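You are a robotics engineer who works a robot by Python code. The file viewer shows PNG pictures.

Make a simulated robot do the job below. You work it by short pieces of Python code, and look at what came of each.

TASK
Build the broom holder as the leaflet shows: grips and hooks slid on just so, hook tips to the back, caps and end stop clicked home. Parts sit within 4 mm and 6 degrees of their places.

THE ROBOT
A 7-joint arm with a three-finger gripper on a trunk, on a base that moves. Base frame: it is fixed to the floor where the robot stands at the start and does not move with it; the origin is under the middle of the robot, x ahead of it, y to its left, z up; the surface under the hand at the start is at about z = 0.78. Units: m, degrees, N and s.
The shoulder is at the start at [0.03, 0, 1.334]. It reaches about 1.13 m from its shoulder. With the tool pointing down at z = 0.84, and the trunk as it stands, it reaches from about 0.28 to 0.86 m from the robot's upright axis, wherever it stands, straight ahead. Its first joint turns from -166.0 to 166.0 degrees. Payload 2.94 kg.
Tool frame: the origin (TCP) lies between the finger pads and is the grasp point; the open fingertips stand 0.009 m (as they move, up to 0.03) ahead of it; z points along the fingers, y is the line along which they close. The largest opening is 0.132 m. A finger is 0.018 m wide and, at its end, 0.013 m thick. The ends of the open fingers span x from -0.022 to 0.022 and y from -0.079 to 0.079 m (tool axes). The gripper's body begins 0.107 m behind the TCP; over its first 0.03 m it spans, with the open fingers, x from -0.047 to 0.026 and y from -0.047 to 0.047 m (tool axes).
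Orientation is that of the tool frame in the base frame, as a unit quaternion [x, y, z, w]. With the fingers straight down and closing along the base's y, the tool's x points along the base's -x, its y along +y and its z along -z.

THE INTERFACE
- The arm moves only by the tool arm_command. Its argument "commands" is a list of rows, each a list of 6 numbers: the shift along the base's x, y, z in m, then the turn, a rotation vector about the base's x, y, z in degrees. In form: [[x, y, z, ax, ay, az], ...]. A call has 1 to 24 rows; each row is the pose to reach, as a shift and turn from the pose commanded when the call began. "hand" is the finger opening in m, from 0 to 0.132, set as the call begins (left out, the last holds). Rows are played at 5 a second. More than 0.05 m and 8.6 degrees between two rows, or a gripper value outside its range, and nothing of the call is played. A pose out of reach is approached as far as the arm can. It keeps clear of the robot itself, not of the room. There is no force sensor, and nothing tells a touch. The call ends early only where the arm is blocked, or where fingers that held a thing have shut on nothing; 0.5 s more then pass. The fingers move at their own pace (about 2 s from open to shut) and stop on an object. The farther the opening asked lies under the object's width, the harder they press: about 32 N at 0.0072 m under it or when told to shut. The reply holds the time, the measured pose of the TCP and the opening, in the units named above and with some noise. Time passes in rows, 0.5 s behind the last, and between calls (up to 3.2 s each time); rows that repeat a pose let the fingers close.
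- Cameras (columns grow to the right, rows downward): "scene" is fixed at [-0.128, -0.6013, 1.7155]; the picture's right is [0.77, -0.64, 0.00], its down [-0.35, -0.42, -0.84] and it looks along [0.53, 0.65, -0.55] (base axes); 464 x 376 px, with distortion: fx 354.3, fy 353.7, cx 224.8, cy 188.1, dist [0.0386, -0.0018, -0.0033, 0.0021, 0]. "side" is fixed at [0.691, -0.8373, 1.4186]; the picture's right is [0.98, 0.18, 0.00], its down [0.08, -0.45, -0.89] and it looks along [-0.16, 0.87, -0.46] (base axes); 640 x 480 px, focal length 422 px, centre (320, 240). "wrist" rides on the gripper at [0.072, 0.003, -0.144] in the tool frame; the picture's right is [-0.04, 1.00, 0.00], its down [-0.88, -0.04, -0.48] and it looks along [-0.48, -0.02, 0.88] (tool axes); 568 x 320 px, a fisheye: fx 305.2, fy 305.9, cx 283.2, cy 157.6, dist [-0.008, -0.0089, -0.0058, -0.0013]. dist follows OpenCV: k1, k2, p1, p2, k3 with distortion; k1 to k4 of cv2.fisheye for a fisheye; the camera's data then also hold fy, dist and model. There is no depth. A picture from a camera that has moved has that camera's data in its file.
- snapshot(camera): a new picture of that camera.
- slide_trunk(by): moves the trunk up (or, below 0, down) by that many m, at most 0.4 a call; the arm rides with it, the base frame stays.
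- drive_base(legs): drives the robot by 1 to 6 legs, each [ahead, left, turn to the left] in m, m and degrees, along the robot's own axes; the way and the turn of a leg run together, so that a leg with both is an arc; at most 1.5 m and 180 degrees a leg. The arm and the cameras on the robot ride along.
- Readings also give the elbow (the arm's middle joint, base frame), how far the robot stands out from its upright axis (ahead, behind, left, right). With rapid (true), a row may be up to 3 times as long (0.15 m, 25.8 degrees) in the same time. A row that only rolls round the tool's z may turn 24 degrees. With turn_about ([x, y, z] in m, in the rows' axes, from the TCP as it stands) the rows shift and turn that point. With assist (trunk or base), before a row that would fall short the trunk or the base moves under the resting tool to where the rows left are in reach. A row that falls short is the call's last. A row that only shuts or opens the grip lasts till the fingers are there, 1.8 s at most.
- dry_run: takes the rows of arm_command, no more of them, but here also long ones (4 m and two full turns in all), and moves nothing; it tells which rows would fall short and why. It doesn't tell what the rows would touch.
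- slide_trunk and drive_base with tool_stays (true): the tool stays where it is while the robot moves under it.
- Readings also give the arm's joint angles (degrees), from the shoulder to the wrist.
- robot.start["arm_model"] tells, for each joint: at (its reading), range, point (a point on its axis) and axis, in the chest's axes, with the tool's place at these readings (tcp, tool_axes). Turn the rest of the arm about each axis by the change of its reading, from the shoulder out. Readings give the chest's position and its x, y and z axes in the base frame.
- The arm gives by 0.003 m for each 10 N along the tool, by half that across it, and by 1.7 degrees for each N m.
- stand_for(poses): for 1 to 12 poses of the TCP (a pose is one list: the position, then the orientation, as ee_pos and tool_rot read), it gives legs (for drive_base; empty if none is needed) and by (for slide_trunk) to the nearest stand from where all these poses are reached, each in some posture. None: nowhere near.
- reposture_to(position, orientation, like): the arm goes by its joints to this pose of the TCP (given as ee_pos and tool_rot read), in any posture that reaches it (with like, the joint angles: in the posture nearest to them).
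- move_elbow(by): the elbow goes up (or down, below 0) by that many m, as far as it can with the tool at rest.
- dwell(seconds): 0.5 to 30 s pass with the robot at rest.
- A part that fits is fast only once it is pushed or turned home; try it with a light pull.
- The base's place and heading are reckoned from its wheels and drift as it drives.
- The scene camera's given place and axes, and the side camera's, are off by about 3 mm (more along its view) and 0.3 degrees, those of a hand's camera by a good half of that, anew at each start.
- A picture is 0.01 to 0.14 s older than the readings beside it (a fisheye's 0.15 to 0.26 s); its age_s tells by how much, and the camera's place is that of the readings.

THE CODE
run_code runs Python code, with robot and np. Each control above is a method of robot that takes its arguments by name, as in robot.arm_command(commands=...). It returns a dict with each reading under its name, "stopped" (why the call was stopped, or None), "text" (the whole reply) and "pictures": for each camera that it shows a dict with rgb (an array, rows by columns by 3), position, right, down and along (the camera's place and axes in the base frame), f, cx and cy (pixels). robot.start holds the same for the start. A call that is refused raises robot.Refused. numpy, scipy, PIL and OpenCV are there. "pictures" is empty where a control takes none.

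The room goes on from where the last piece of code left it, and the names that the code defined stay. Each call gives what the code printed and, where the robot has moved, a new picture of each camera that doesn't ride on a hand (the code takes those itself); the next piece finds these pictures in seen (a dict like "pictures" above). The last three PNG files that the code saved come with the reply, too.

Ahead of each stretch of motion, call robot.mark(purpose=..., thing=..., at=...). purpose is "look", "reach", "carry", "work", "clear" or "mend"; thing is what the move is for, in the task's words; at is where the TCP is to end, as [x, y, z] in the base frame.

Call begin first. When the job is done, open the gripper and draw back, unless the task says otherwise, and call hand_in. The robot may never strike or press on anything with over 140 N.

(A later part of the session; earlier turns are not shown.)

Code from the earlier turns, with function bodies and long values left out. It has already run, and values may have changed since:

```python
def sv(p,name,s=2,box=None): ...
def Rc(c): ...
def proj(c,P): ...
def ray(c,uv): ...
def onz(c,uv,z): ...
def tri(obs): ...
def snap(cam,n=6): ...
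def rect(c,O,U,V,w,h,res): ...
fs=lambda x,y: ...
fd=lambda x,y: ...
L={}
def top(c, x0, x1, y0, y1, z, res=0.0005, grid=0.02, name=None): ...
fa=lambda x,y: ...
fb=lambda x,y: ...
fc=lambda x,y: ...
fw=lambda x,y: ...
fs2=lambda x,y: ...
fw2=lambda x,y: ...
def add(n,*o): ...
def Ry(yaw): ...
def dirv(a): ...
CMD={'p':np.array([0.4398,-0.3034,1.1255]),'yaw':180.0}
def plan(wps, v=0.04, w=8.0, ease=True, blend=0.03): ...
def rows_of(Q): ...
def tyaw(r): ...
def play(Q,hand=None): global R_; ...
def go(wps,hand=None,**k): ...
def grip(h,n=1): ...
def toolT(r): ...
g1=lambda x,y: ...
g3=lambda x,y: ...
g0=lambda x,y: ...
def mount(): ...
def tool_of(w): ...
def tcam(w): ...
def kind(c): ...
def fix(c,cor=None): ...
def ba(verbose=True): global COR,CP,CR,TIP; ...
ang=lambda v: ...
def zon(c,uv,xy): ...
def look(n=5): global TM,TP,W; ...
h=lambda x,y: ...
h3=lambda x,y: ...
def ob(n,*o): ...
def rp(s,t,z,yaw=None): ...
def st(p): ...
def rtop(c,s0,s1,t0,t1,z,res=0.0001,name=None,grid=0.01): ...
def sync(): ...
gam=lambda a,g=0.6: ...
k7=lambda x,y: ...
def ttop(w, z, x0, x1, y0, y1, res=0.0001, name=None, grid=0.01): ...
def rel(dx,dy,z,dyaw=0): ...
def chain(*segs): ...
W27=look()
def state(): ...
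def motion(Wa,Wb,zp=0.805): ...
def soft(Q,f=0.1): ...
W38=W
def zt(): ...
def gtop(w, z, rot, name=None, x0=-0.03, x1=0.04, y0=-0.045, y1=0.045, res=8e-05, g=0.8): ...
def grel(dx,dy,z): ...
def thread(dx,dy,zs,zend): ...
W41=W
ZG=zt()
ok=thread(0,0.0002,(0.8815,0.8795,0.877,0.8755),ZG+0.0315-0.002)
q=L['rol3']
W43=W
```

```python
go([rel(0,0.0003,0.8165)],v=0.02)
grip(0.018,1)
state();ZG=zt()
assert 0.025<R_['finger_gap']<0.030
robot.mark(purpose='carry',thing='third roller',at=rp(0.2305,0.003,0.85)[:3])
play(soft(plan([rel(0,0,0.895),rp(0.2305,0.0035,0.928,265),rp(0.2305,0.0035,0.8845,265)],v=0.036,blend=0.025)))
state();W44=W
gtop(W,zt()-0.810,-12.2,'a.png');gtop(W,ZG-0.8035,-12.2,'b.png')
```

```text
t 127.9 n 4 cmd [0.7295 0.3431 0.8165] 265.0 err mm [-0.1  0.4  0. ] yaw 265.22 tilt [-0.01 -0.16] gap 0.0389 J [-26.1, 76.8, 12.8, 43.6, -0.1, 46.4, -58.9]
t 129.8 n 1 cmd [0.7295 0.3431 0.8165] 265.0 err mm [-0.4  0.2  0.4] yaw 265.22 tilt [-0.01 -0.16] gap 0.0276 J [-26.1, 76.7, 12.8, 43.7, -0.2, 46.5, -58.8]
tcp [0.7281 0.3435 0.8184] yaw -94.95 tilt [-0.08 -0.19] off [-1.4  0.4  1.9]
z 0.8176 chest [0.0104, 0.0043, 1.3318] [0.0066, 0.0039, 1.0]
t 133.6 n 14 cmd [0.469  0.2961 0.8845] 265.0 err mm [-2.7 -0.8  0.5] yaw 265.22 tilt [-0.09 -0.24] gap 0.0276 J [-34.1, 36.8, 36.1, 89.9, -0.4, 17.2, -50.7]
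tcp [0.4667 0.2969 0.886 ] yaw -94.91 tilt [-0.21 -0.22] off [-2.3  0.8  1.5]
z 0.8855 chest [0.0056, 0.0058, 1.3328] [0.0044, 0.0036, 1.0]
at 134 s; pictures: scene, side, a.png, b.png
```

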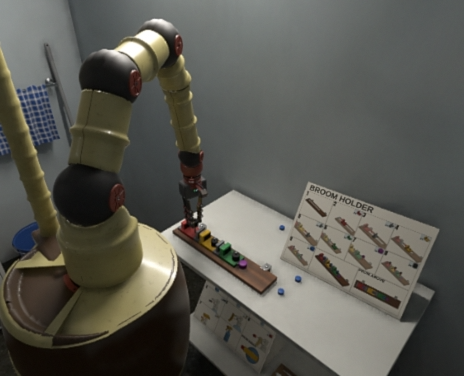

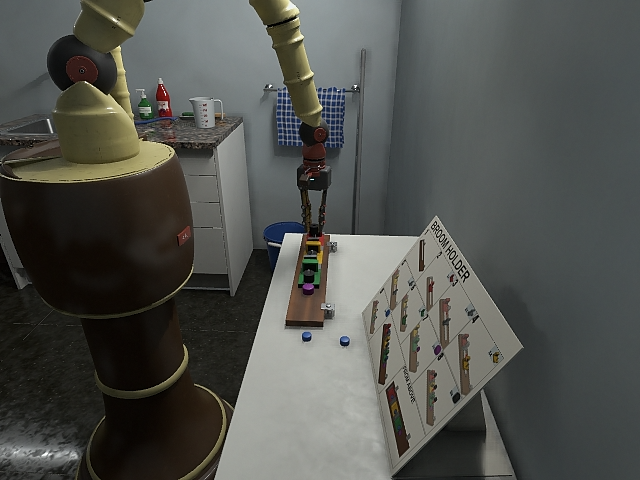

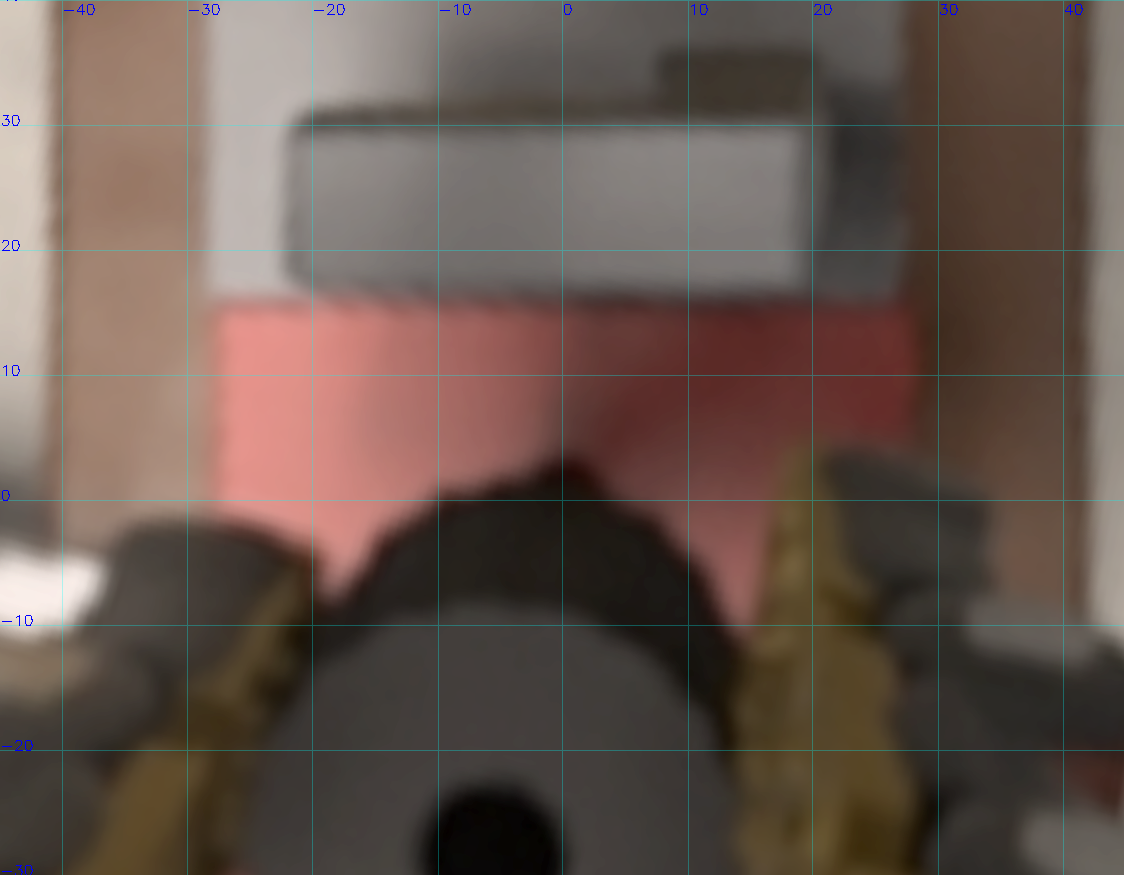

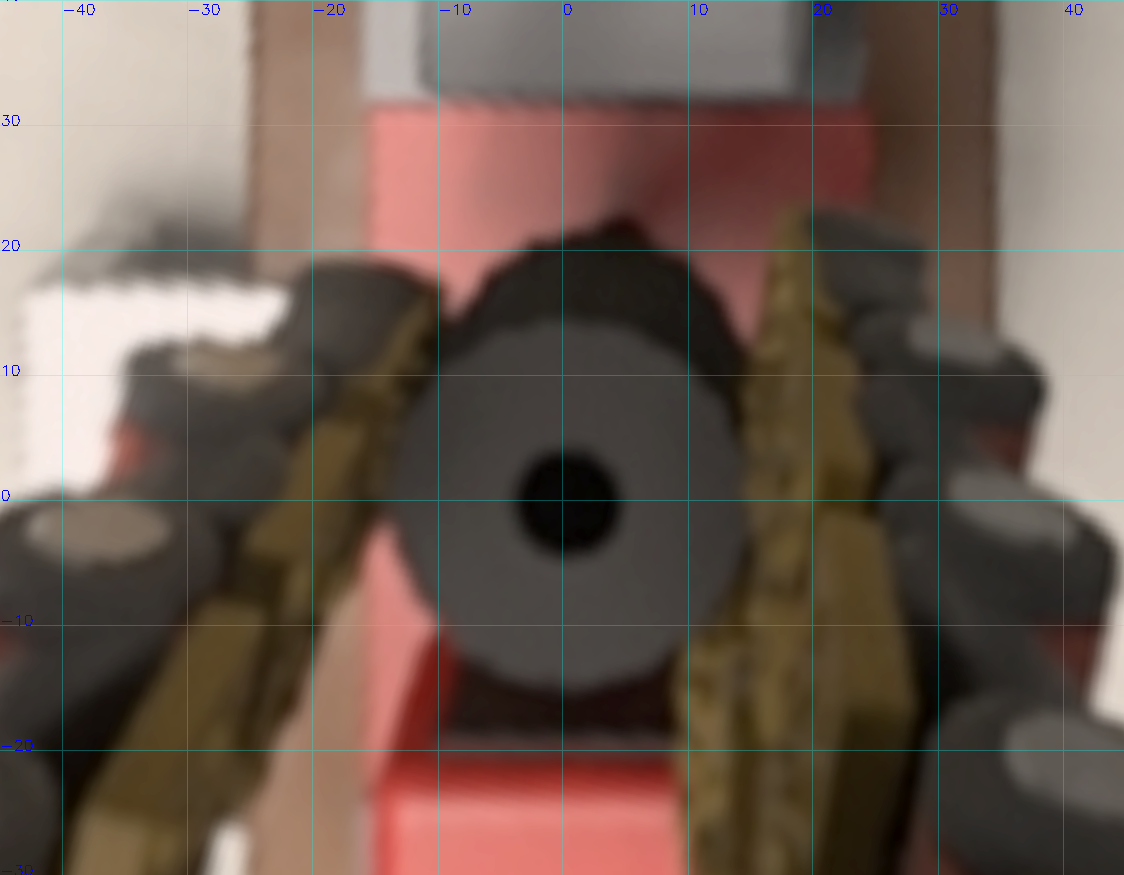

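```python
ok=thread(-0.0001,-0.0003,(0.8825,0.880,0.8775,0.8755),ZG+0.0315-0.002)
gtop(W,zt()-0.810,-12.2,'a.png');print(ok,st(CMD['p']))
ob('b3',(W27,g0(743,454)),(W41,g0(286,438)));print(L['b3'])
ttop(W27,0.847-0.789,-0.08,-0.02,-0.03,0.04,name='b.png')
```

```text
t 134.7 n 4 cmd [0.4693 0.2962 0.8755] 265.0 err mm [-1.3 -0.7  1.4] yaw 265.22 tilt [-0.09 -0.24] gap 0.0276 J [-33.9, 37.8, 36.2, 89.1, -0.3, 16.7, -51.0]
tcp [0.4686 0.2966 0.8766] yaw -94.94 tilt [-0.18 -0.22] off [-0.7  0.4  1.1]
z 0.8768 chest [0.0058, 0.0059, 1.3328] [0.0046, 0.0037, 1.0]
lag 1.3
t 136.1 n 6 cmd [0.4693 0.2962 0.8471] 265.0 err mm [-1.5  0.1  2.2] yaw 265.22 tilt [-0.09 -0.24] gap 0.0276 J [-33.9, 41.0, 36.8, 86.9, -0.3, 15.1, -50.9]
tcp [0.4677 0.296  0.8506] yaw -94.92 tilt [-0.2 -0.2] off [-1.6 -0.2  3.5]
z 0.85 chest [0.0059, 0.0059, 1.3328] [0.0047, 0.0037, 1.0]
True [0.23059921 0.00380026 0.84713606]
[0.77783664 0.12025546 0.78656286]
at 136 s; pictures: scene, side, a.png, b.png
```

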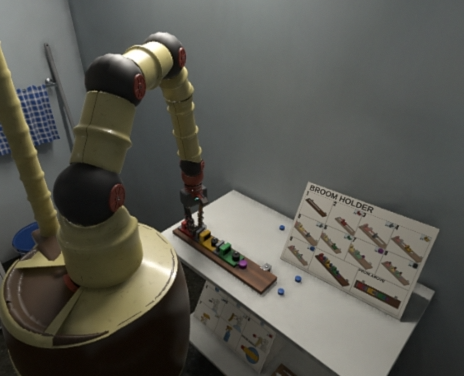

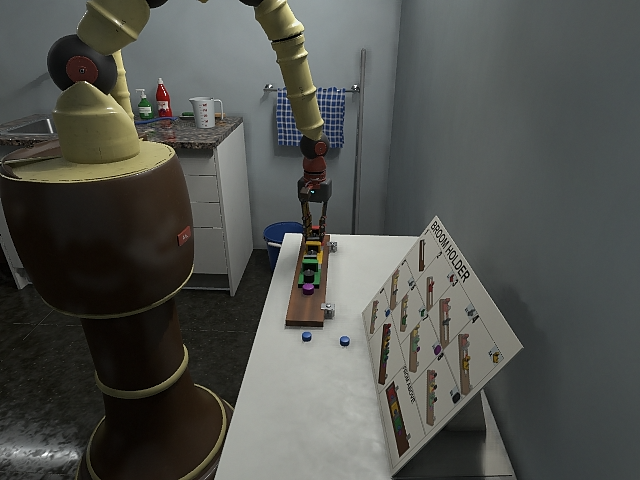

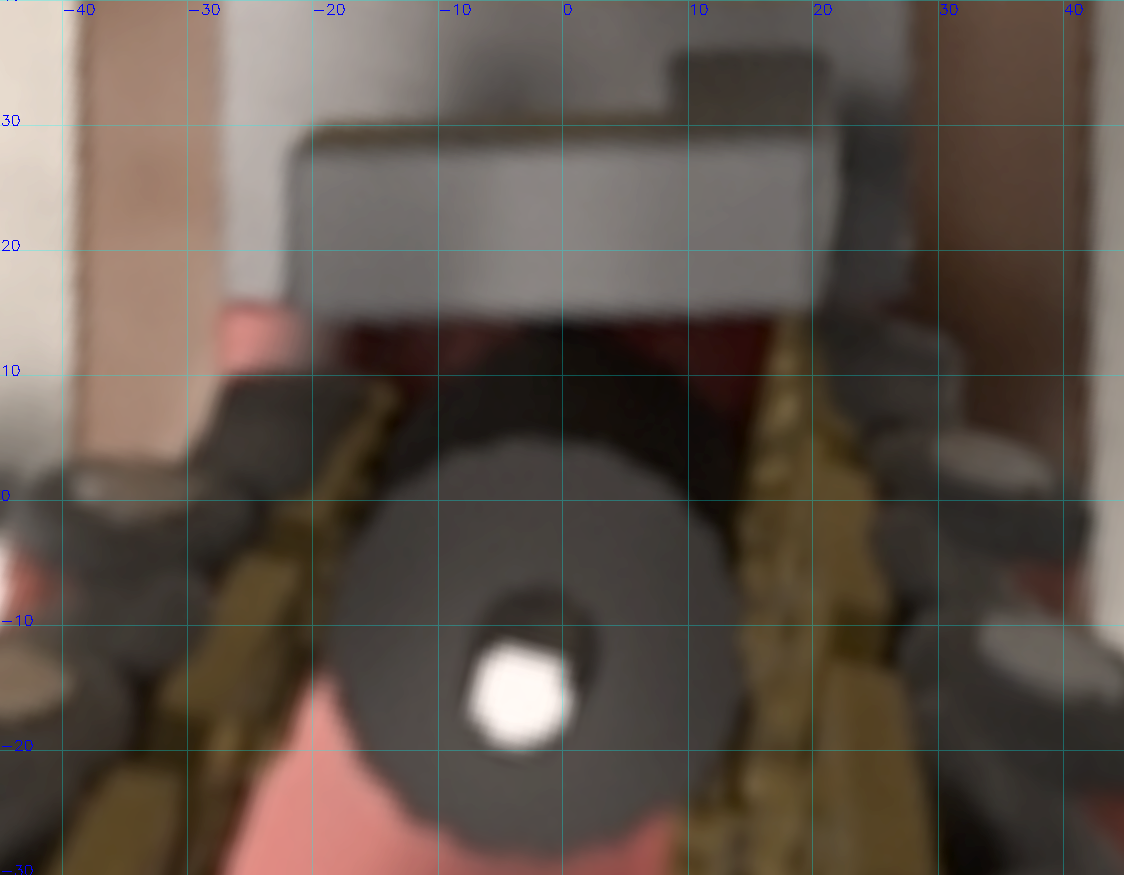

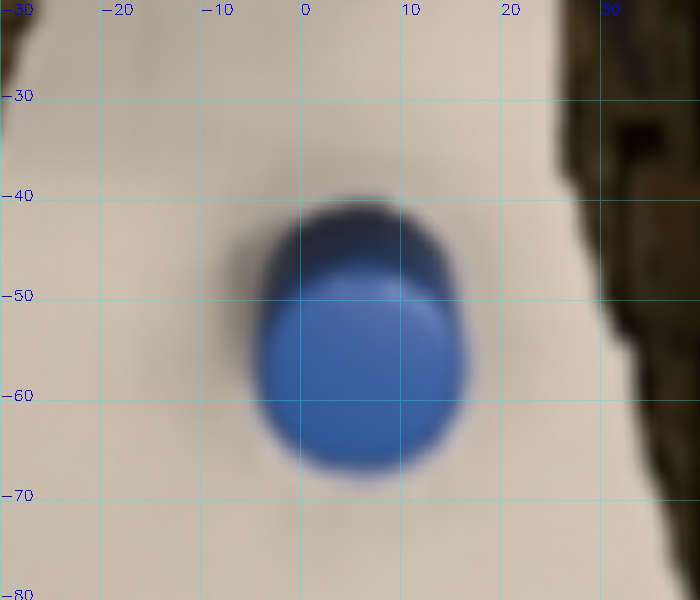

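```python
robot.mark(purpose='clear',thing='third roller',at=rel(0,0,0.90)[:3])
grip(0.037,1)
q=L['b3']
robot.mark(purpose='reach',thing='first cap',at=[q[0],q[1],0.8115])
play(soft(plan([rel(0,0,0.915),[q[0]-0.01,q[1]+0.01,0.88,192],[q[0]+0.001,q[1],0.835,192]],v=0.04,blend=0.02)))
state();W45=W
sv(W45,'a.png',2.5);ttop(W45,zt()-0.7895,-0.03,0.03,-0.04,0.04,name='b.png')
```

```text
t 136.8 n 1 cmd [0.4693 0.2962 0.8471] 265.0 err mm [-0.9 -1.4  0.5] yaw 265.22 tilt [-0.09 -0.24] gap 0.0364 J [-33.9, 41.2, 36.8, 86.7, -0.4, 15.2, -50.8]
t 140.7 n 15 cmd [0.7788 0.1203 0.835 ] 192.0 err mm [-1.5 -0.6  0.6] yaw 192.17 tilt [0. 0.] gap 0.0364 J [-9.1, 69.5, 17.8, 49.4, 0.0, 42.9, -3.1]
tcp [0.777  0.121  0.8359] yaw -167.85 tilt [-0.08  0.06] off [-1.9  0.8  0.9]
z 0.8358 chest [0.0079, 0.0021, 1.3327] [0.007, 0.0019, 1.0]
at 141 s; pictures: scene, side, a.png, b.png
```

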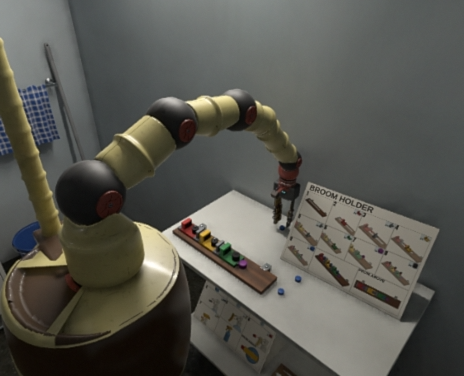

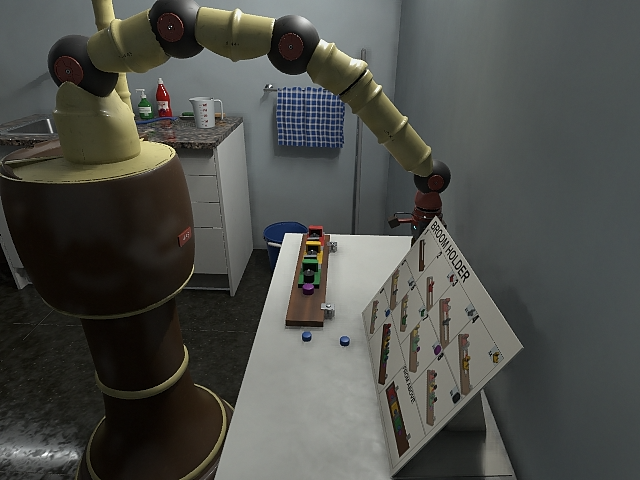

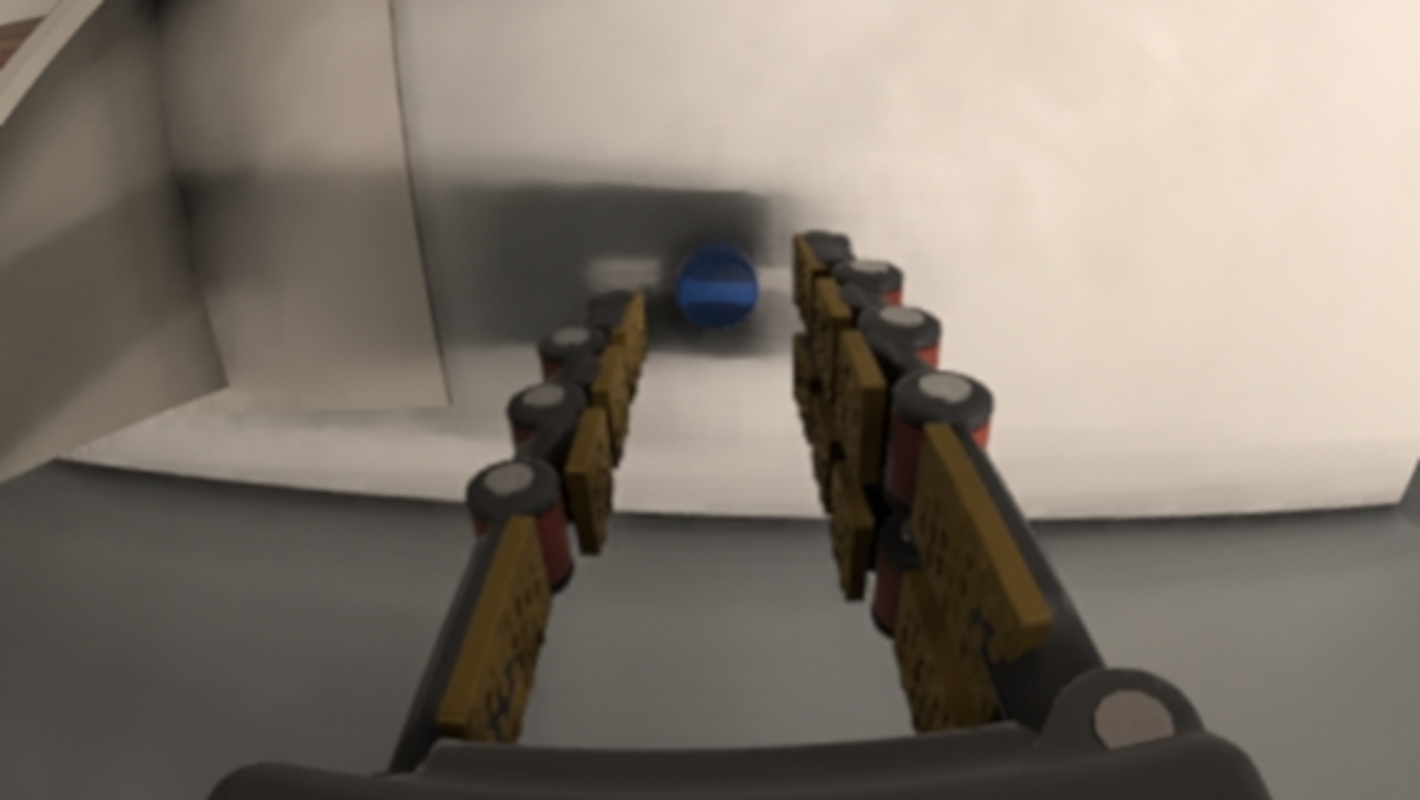

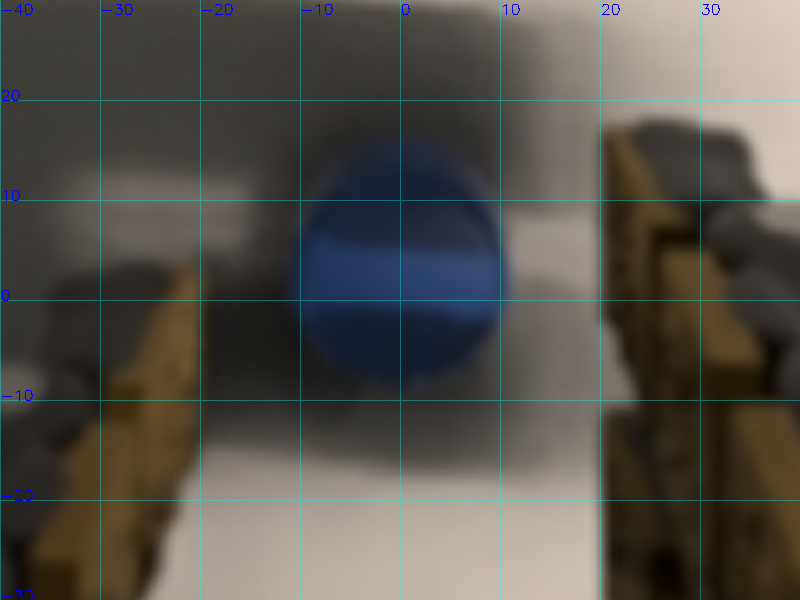

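```python
go([rel(0.002,-0.0003,0.8108)],v=0.016)
grip(0.0125,1)
state();ZG=zt();W46=W
gtop(W46,ZG-0.7895,0,'b.png',x0=-0.025,x1=0.03,y0=-0.03,y1=0.03,res=0.00006,g=0.6);
```

```text
t 141.9 n 4 cmd [0.7769 0.1195 0.8108] 192.0 err mm [-2.3 -0.1  1.3] yaw 192.17 tilt [-0.11 -0.01] gap 0.0364 J [-9.0, 72.2, 17.5, 47.6, 0.0, 42.3, -3.1]
t 143.6 n 1 cmd [0.7769 0.1195 0.8108] 192.0 err mm [-2.  -0.4  1.4] yaw 192.17 tilt [-0.22 -0.14] gap 0.0209 J [-9.0, 72.4, 17.4, 47.4, -0.1, 42.6, -3.1]
tcp [0.7772 0.1192 0.8117] yaw -167.92 tilt [-0.16 -0.1 ] off [ 0.2 -0.3  0.9]
z 0.812 chest [0.0079, 0.0021, 1.3327] [0.007, 0.002, 1.0]
at 144 s; pictures: scene, side, b.png
```

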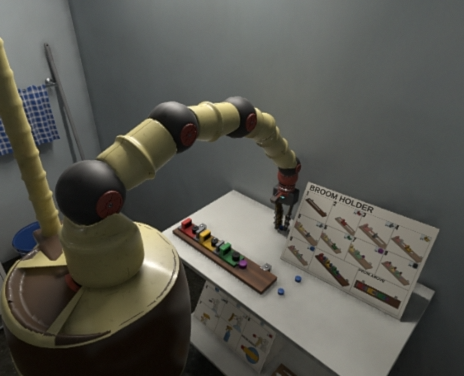

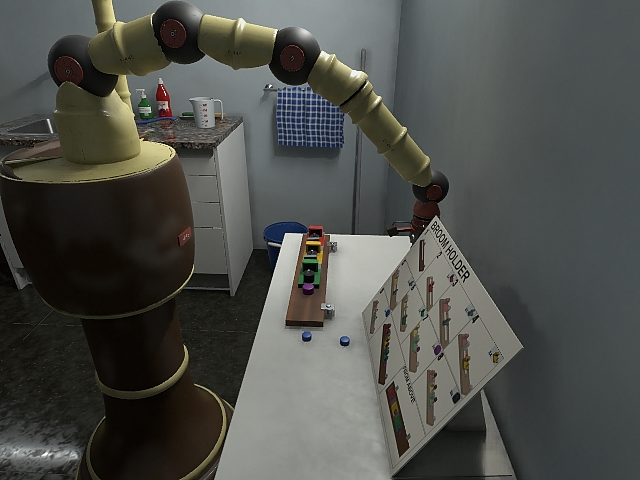

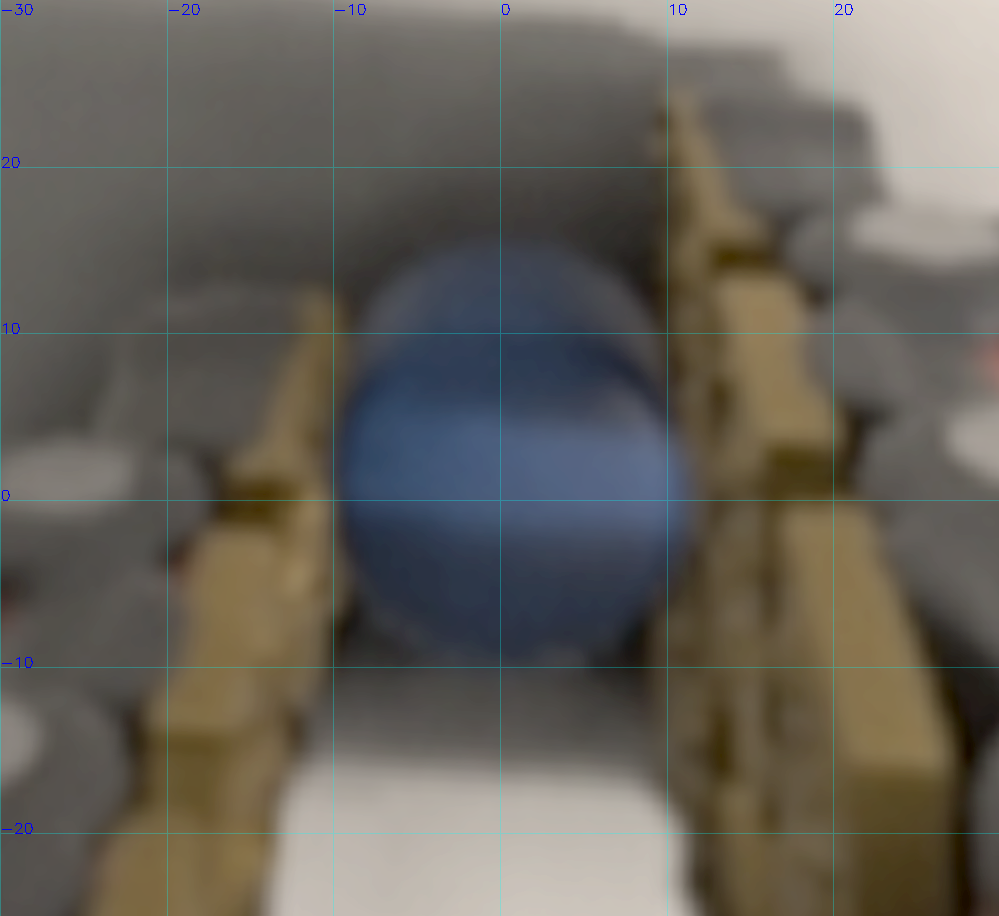

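```python
robot.mark(purpose='carry',thing='first cap',at=rp(0.2318,0.003,0.868)[:3])
play(soft(plan([rel(0.003,0.002,0.88),rp(0.2318,0.0042,0.925,265),rp(0.2318,0.0042,0.8795,265)],v=0.038,blend=0.025)))
state();W47=W
def capview():
    gtop(W,zt()-0.810,-12.2,'a.png');gtop(W,ZG-0.7895,-12.2,'b.png',x0=-0.025,x1=0.03,y0=-0.03,y1=0.03,res=0.00006,g=0.7)
capview()
```

```text
t 147.2 n 15 cmd [0.4695 0.2974 0.8795] 265.0 err mm [-1.6 -1.9  2.3] yaw 264.89 tilt [-0.01 -0.16] gap 0.0209 J [-34.1, 36.2, 38.2, 88.2, -0.5, 17.2, -50.4]
tcp [0.4673 0.2967 0.8805] yaw -95.11 tilt [ 0.01 -0.23] off [-2.3 -0.7  1. ]
z 0.8812 chest [0.0056, 0.0039, 1.3337] [0.0045, 0.0036, 1.0]
at 147 s; pictures: scene, side, a.png, b.png
```

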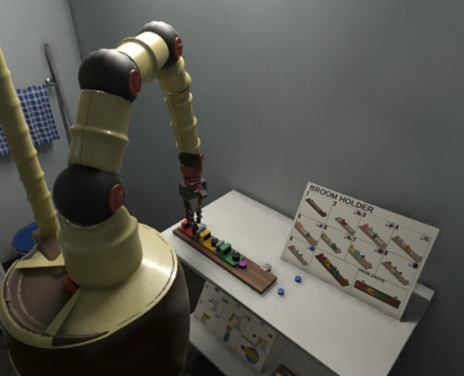

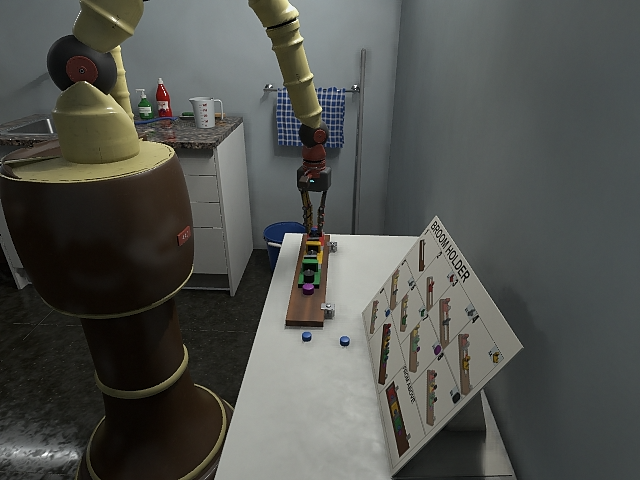

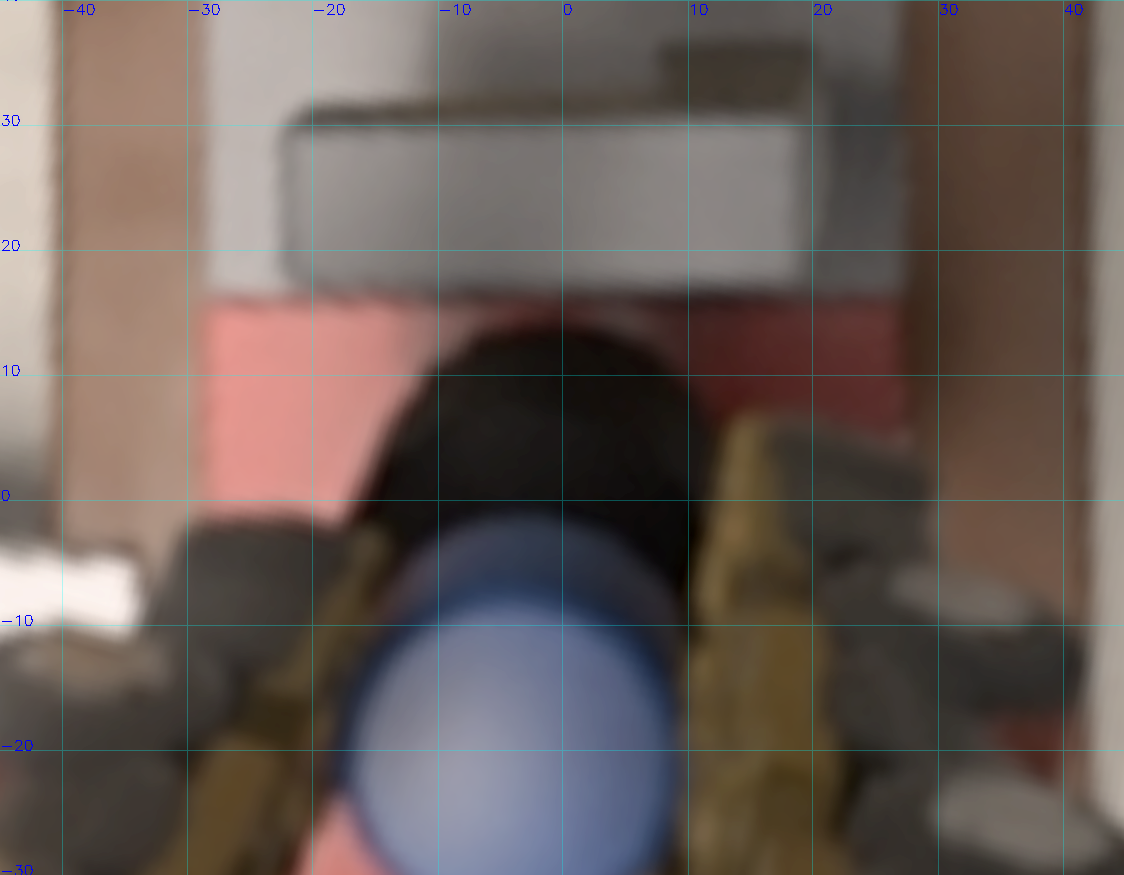

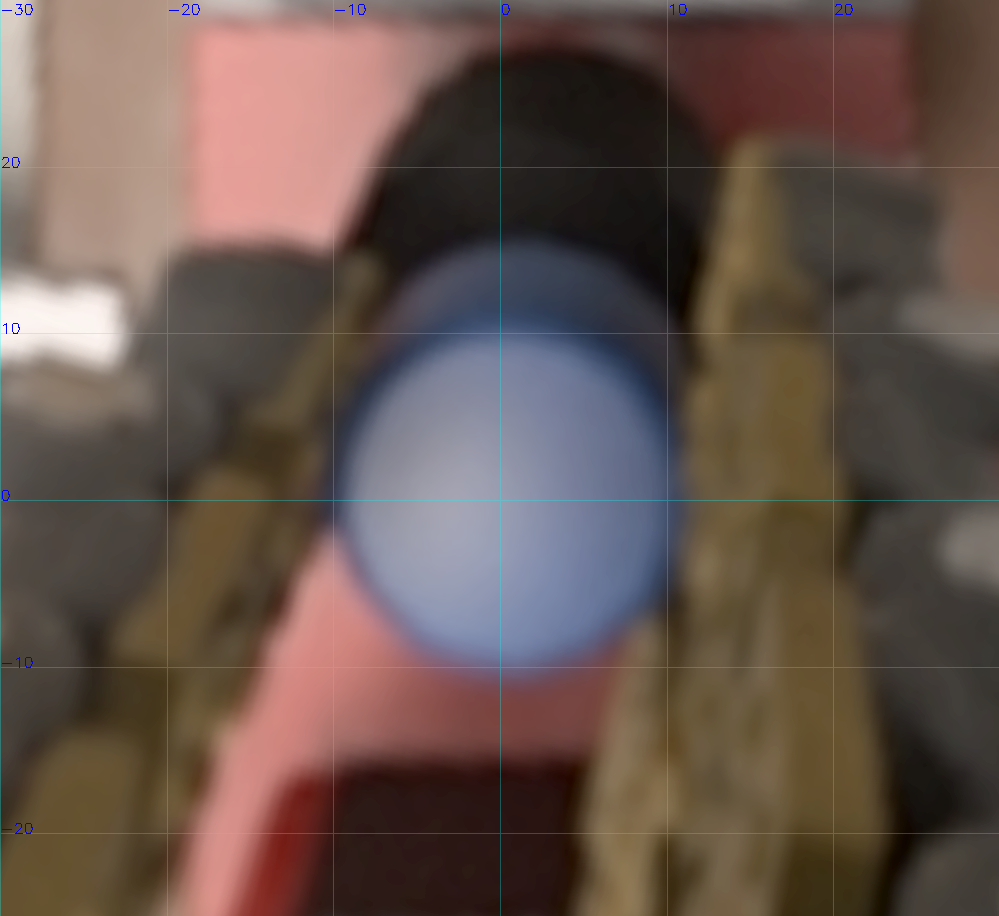

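```python
play([grel(-0.0006,-0.0011,0.8775),grel(-0.0006,-0.0011,0.8768)])
state();W48=W;gtop(W,zt()-0.810,-12.2,'a.png');print(st(CMD['p']))
```

```text
t 148.2 n 2 cmd [0.4705 0.2982 0.8768] 265.0 err mm [-2.1 -1.7  3.1] yaw 264.89 tilt [-0.01 -0.16] gap 0.0209 J [-34.1, 36.5, 38.2, 87.9, -0.5, 17.1, -50.3]
tcp [0.4682 0.2979 0.8793] yaw -95.08 tilt [ 0.09 -0.21] off [-2.3 -0.3  2.5]
z 0.8796 chest [0.0056, 0.0038, 1.3337] [0.0045, 0.0036, 1.0]
[0.23239712 0.00530157 0.8768    ]
at 148 s; pictures: scene, side, a.png
```

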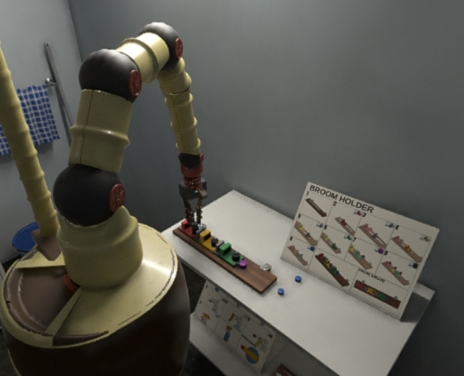

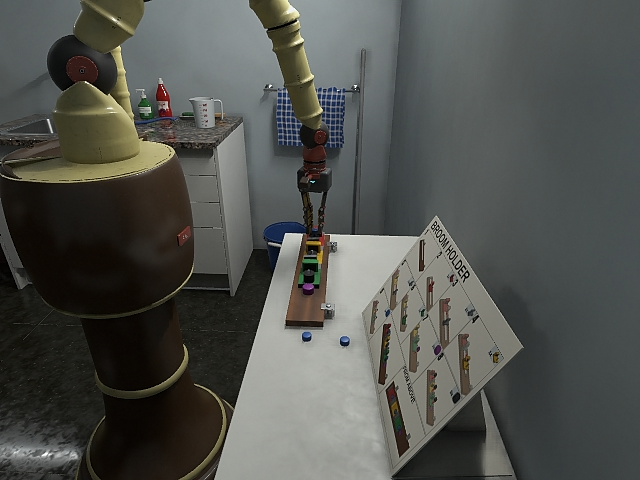

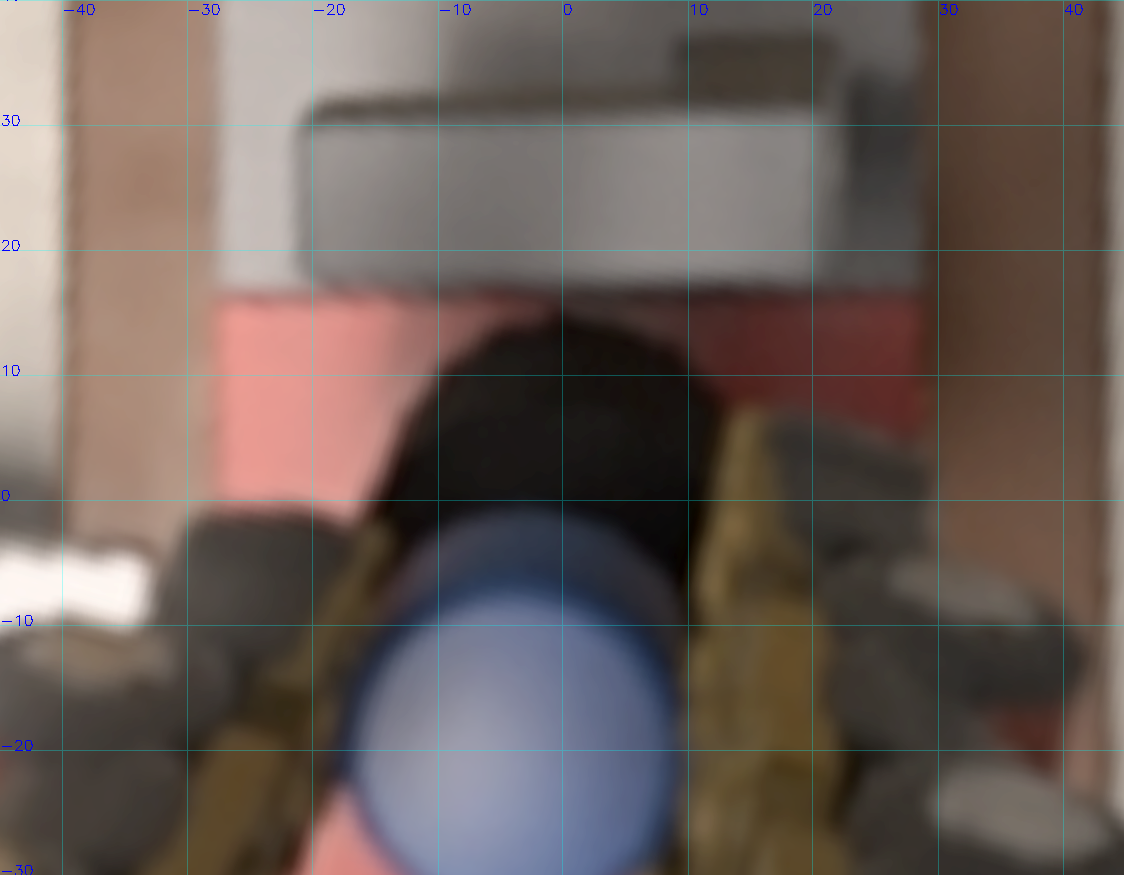

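```python
robot.mark(purpose='work',thing='first cap',at=rel(0,0,0.868)[:3])
play([grel(-0.0001,-0.0001,z) for z in(0.8745,0.872,0.870,0.869)])
state();W49=W;motion(W48,W49,0.82);capview()
```

```text
t 149.3 n 4 cmd [0.4706 0.2983 0.869 ] 265.0 err mm [-2.2 -1.   1.6] yaw 264.89 tilt [-0.01 -0.16] gap 0.0209 J [-34.2, 37.6, 38.3, 87.2, -0.7, 16.8, -50.1]
tcp [0.4684 0.298  0.8715] yaw -95.07 tilt [ 0.  -0.2] off [-2.2 -0.3  2.5]
z 0.871 chest [0.0056, 0.0036, 1.3337] [0.0045, 0.0035, 1.0]
hand moved mm [ 0.16  0.19 -6.3 ] deg [ 0.61  0.15 -0.  ] n 43 med px 0.3030863378623276
at 149 s; pictures: scene, side, a.png, b.png
```

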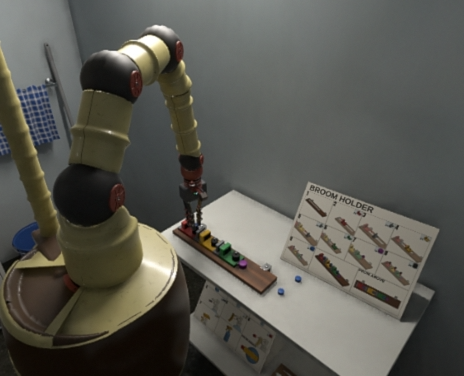

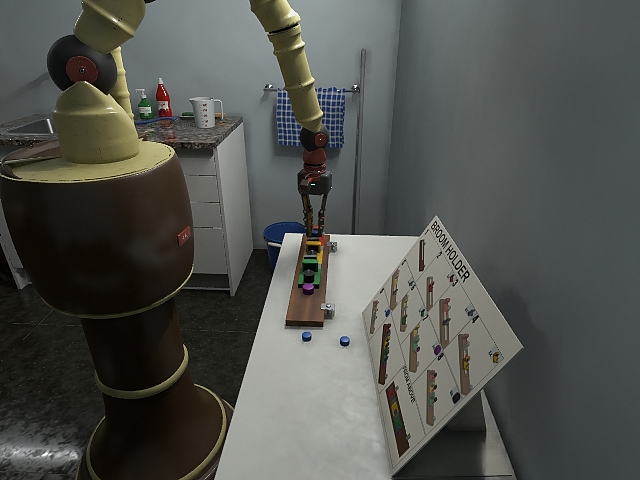

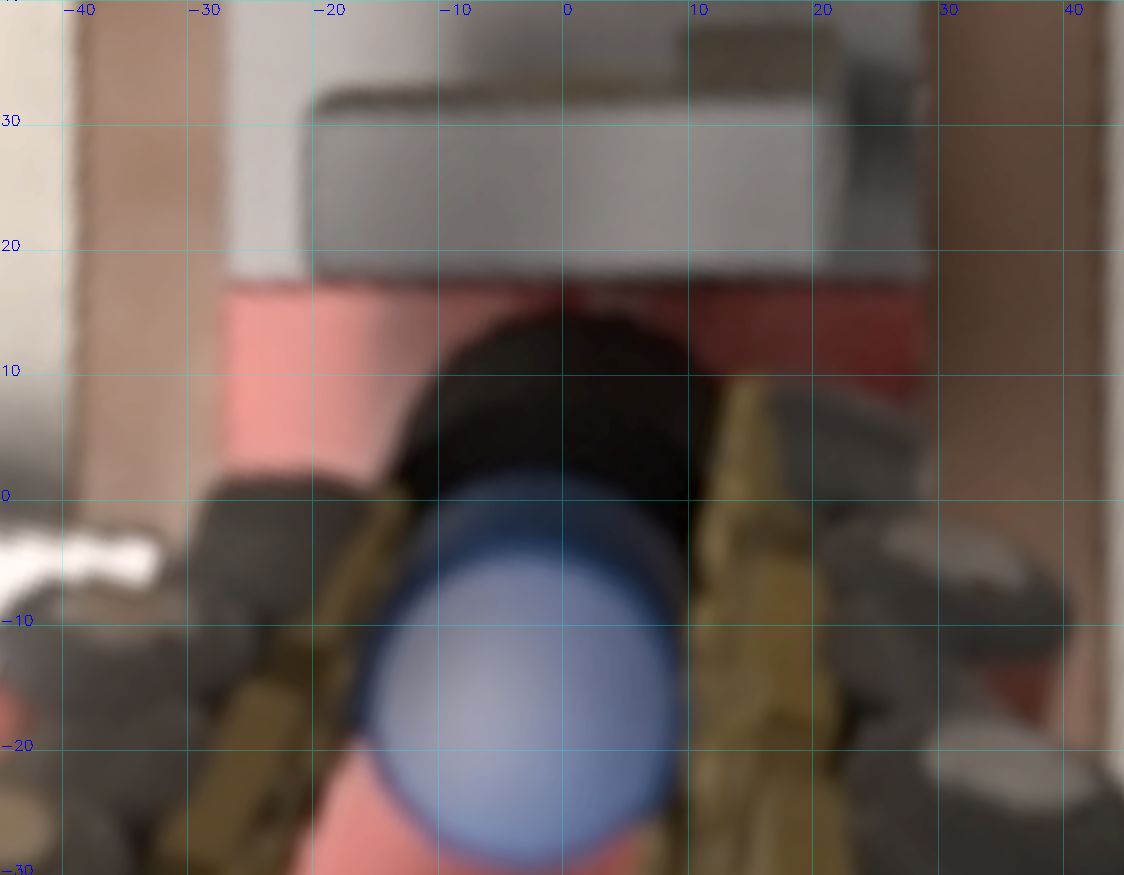

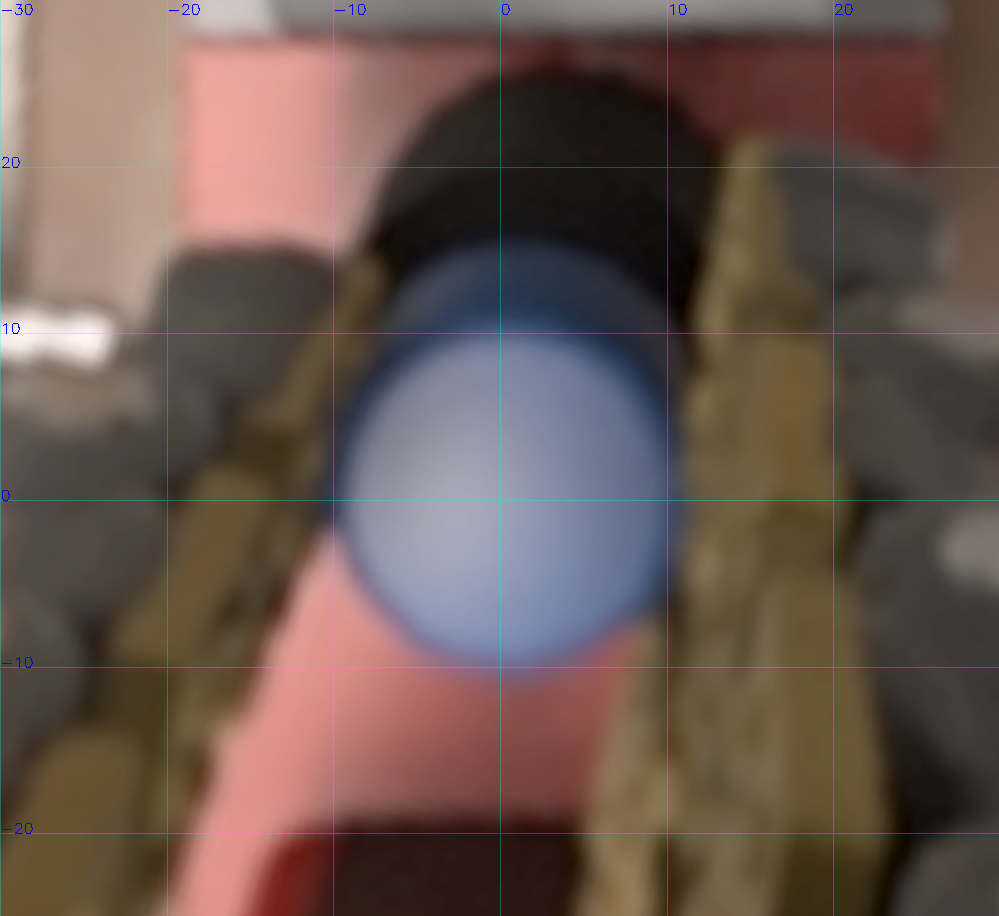

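```python
play([rel(0,0,z) for z in(0.866,0.862,0.859,0.858)])
state();W50=W;motion(W49,W50,0.82);capview()
```

```text
t 150.5 n 4 cmd [0.4706 0.2983 0.858 ] 265.0 err mm [-0.6 -0.2 10.4] yaw 264.97 tilt [ 0.15 -0.33] gap 0.0209 J [-34.3, 39.4, 36.5, 87.4, -1.3, 16.7, -49.5]
tcp [0.4696 0.2987 0.867 ] yaw -94.97 tilt [ 0.05 -0.41] off [-1.   0.4  9. ]
z 0.8677 chest [0.0026, 0.0016, 1.3334] [0.002, 0.0013, 1.0]
hand moved mm [ 0.15 -0.76 -3.25] deg [ 0.11 -0.12 -0.  ] n 52 med px 0.26766268328607623
at 150 s; pictures: scene, side, a.png, b.png
```

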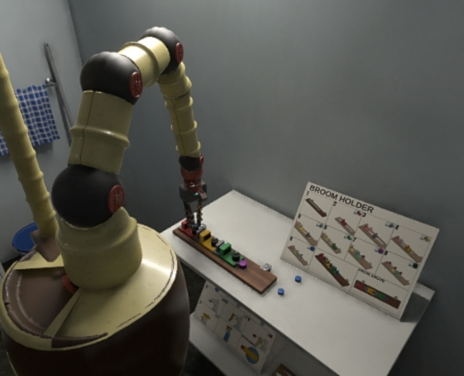

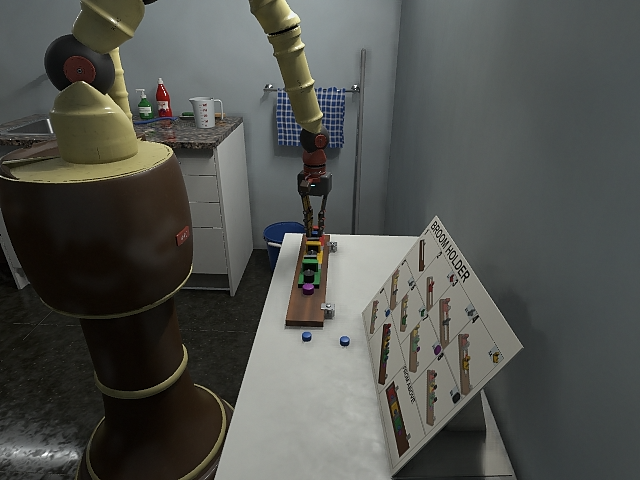

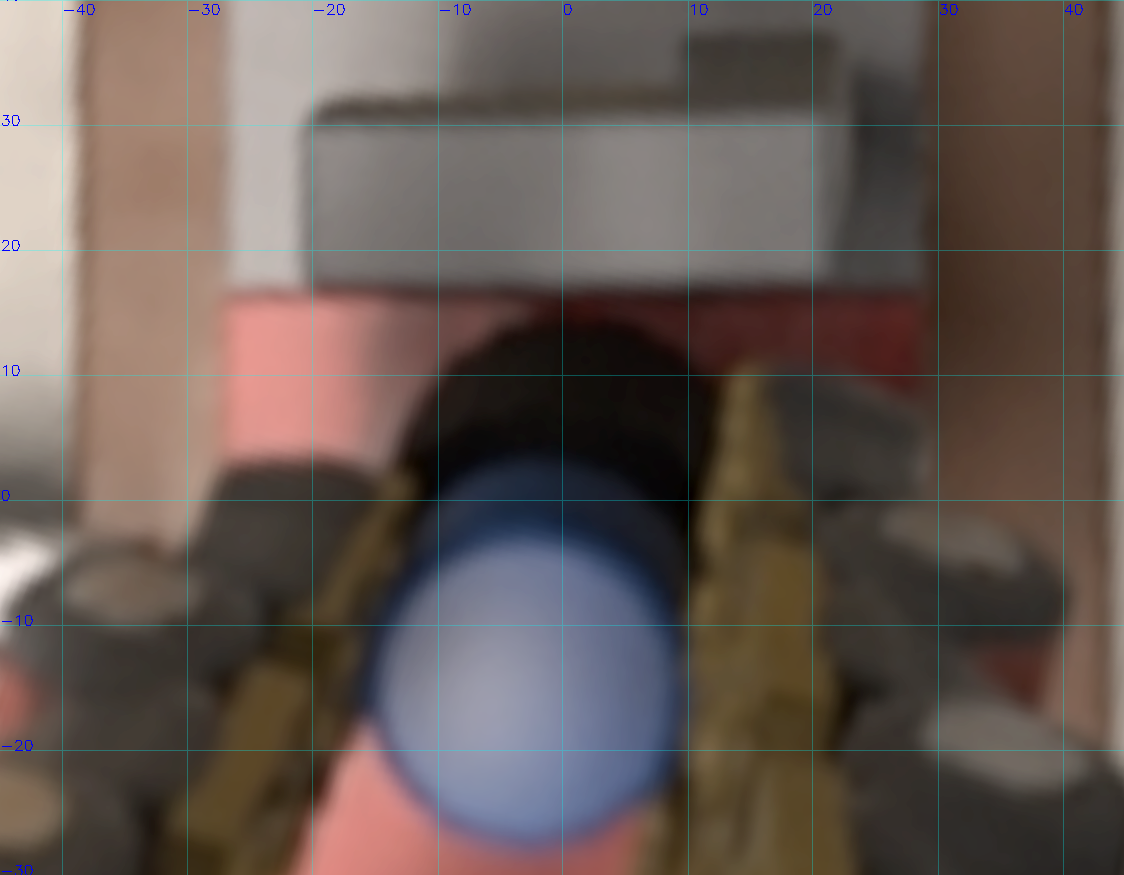

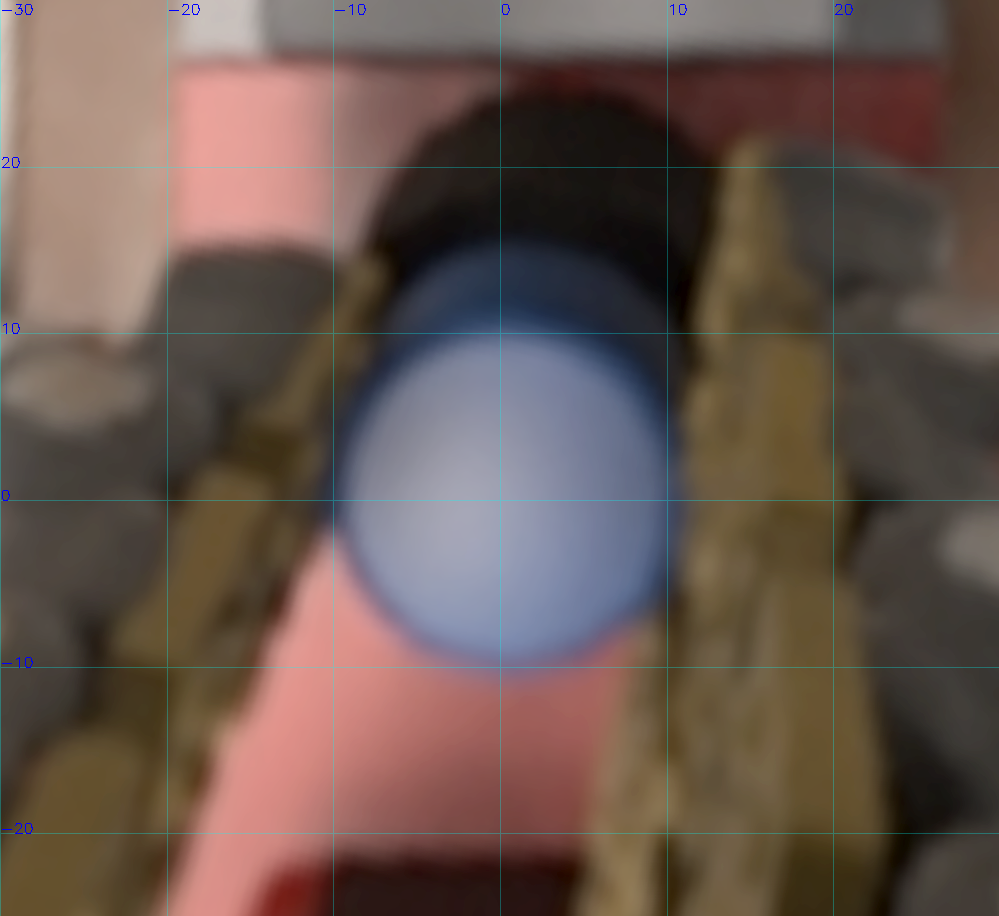

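```python
play([rel(0,0,z) for z in(0.864,0.8675,0.8686,0.8688)])
state();W51=W;motion(W50,W51,0.82);motion(W49,W51,0.82)
```

```text
t 151.3 n 4 cmd [0.4706 0.2983 0.8688] 265.0 err mm [-0.7  0.   0.1] yaw 264.97 tilt [ 0.15 -0.33] gap 0.0209 J [-34.3, 38.6, 36.8, 88.2, -1.6, 16.1, -49.2]
tcp [0.4695 0.299  0.8675] yaw -94.95 tilt [ 0.15 -0.44] off [-1.1  0.7 -1.3]
z 0.8682 chest [0.0066, 0.005, 1.3329] [0.0052, 0.0035, 1.0]
hand moved mm [ 0.17  0.45 -0.41] deg [-0.14  0.01  0.08] n 43 med px 0.1686131139727536
hand moved mm [ 0.36 -0.22 -3.95] deg [-0.08 -0.13  0.08] n 52 med px 0.21111166825704686
at 151 s; pictures: scene, side
```

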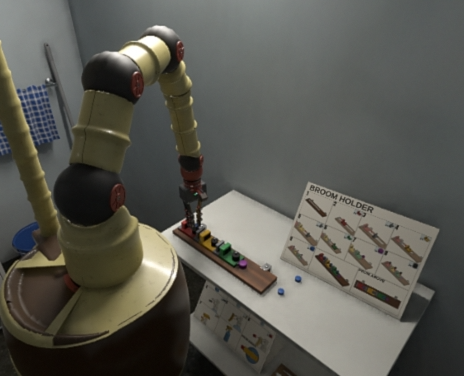

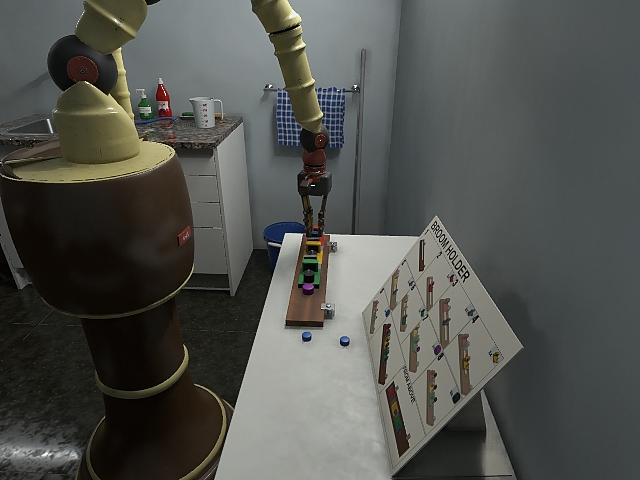

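```python
robot.mark(purpose='clear',thing='first cap',at=rel(0,0,0.91)[:3])
play([rel(0,0,0.866)],hand=0.034)
ob('b2',(W38,(616/2-.5,396/2-.5)));q=L['b2'];print(q)
robot.mark(purpose='reach',thing='second cap',at=[q[0],q[1],0.8115])
play(soft(plan([rel(0,0,0.92),[q[0]-0.003,q[1]+0.008,0.885,265],[q[0]+0.001,q[1],0.835,265]],v=0.043,blend=0.02)))
state();W52=W;D=snap('side')
ttop(W52,zt()-0.79,-0.03,0.03,-0.04,0.04,name='b.png');sv(gam(D['rgb']),'c.png',10,(280,220,350,315))
```

```text
t 152.2 n 1 cmd [0.4706 0.2983 0.866 ] 265.0 err mm [-1.8 -0.1  2.7] yaw 265.22 tilt [-0.25 -0.23] gap 0.0336 J [-34.1, 38.8, 36.6, 88.0, 0.1, 16.5, -51.0]
[ 0.61341288 -0.10403459  0.78900129]
t 156.1 n 15 cmd [ 0.6144 -0.104   0.835 ] 265.0 err mm [-0.8  1.4  2. ] yaw 265.06 tilt [-0.25 -0.07] gap 0.0336 J [10.1, 48.0, 33.5, 76.4, -0.2, 22.1, -94.9]
tcp [ 0.6147 -0.1019  0.8344] yaw -95.09 tilt [-0.29 -0.23] off [ 0.3  2.2 -0.6]
z 0.8357 chest [0.0087, -0.0002, 1.3342] [0.0058, 0.0, 1.0]
at 156 s; pictures: scene, side, b.png, c.png
```

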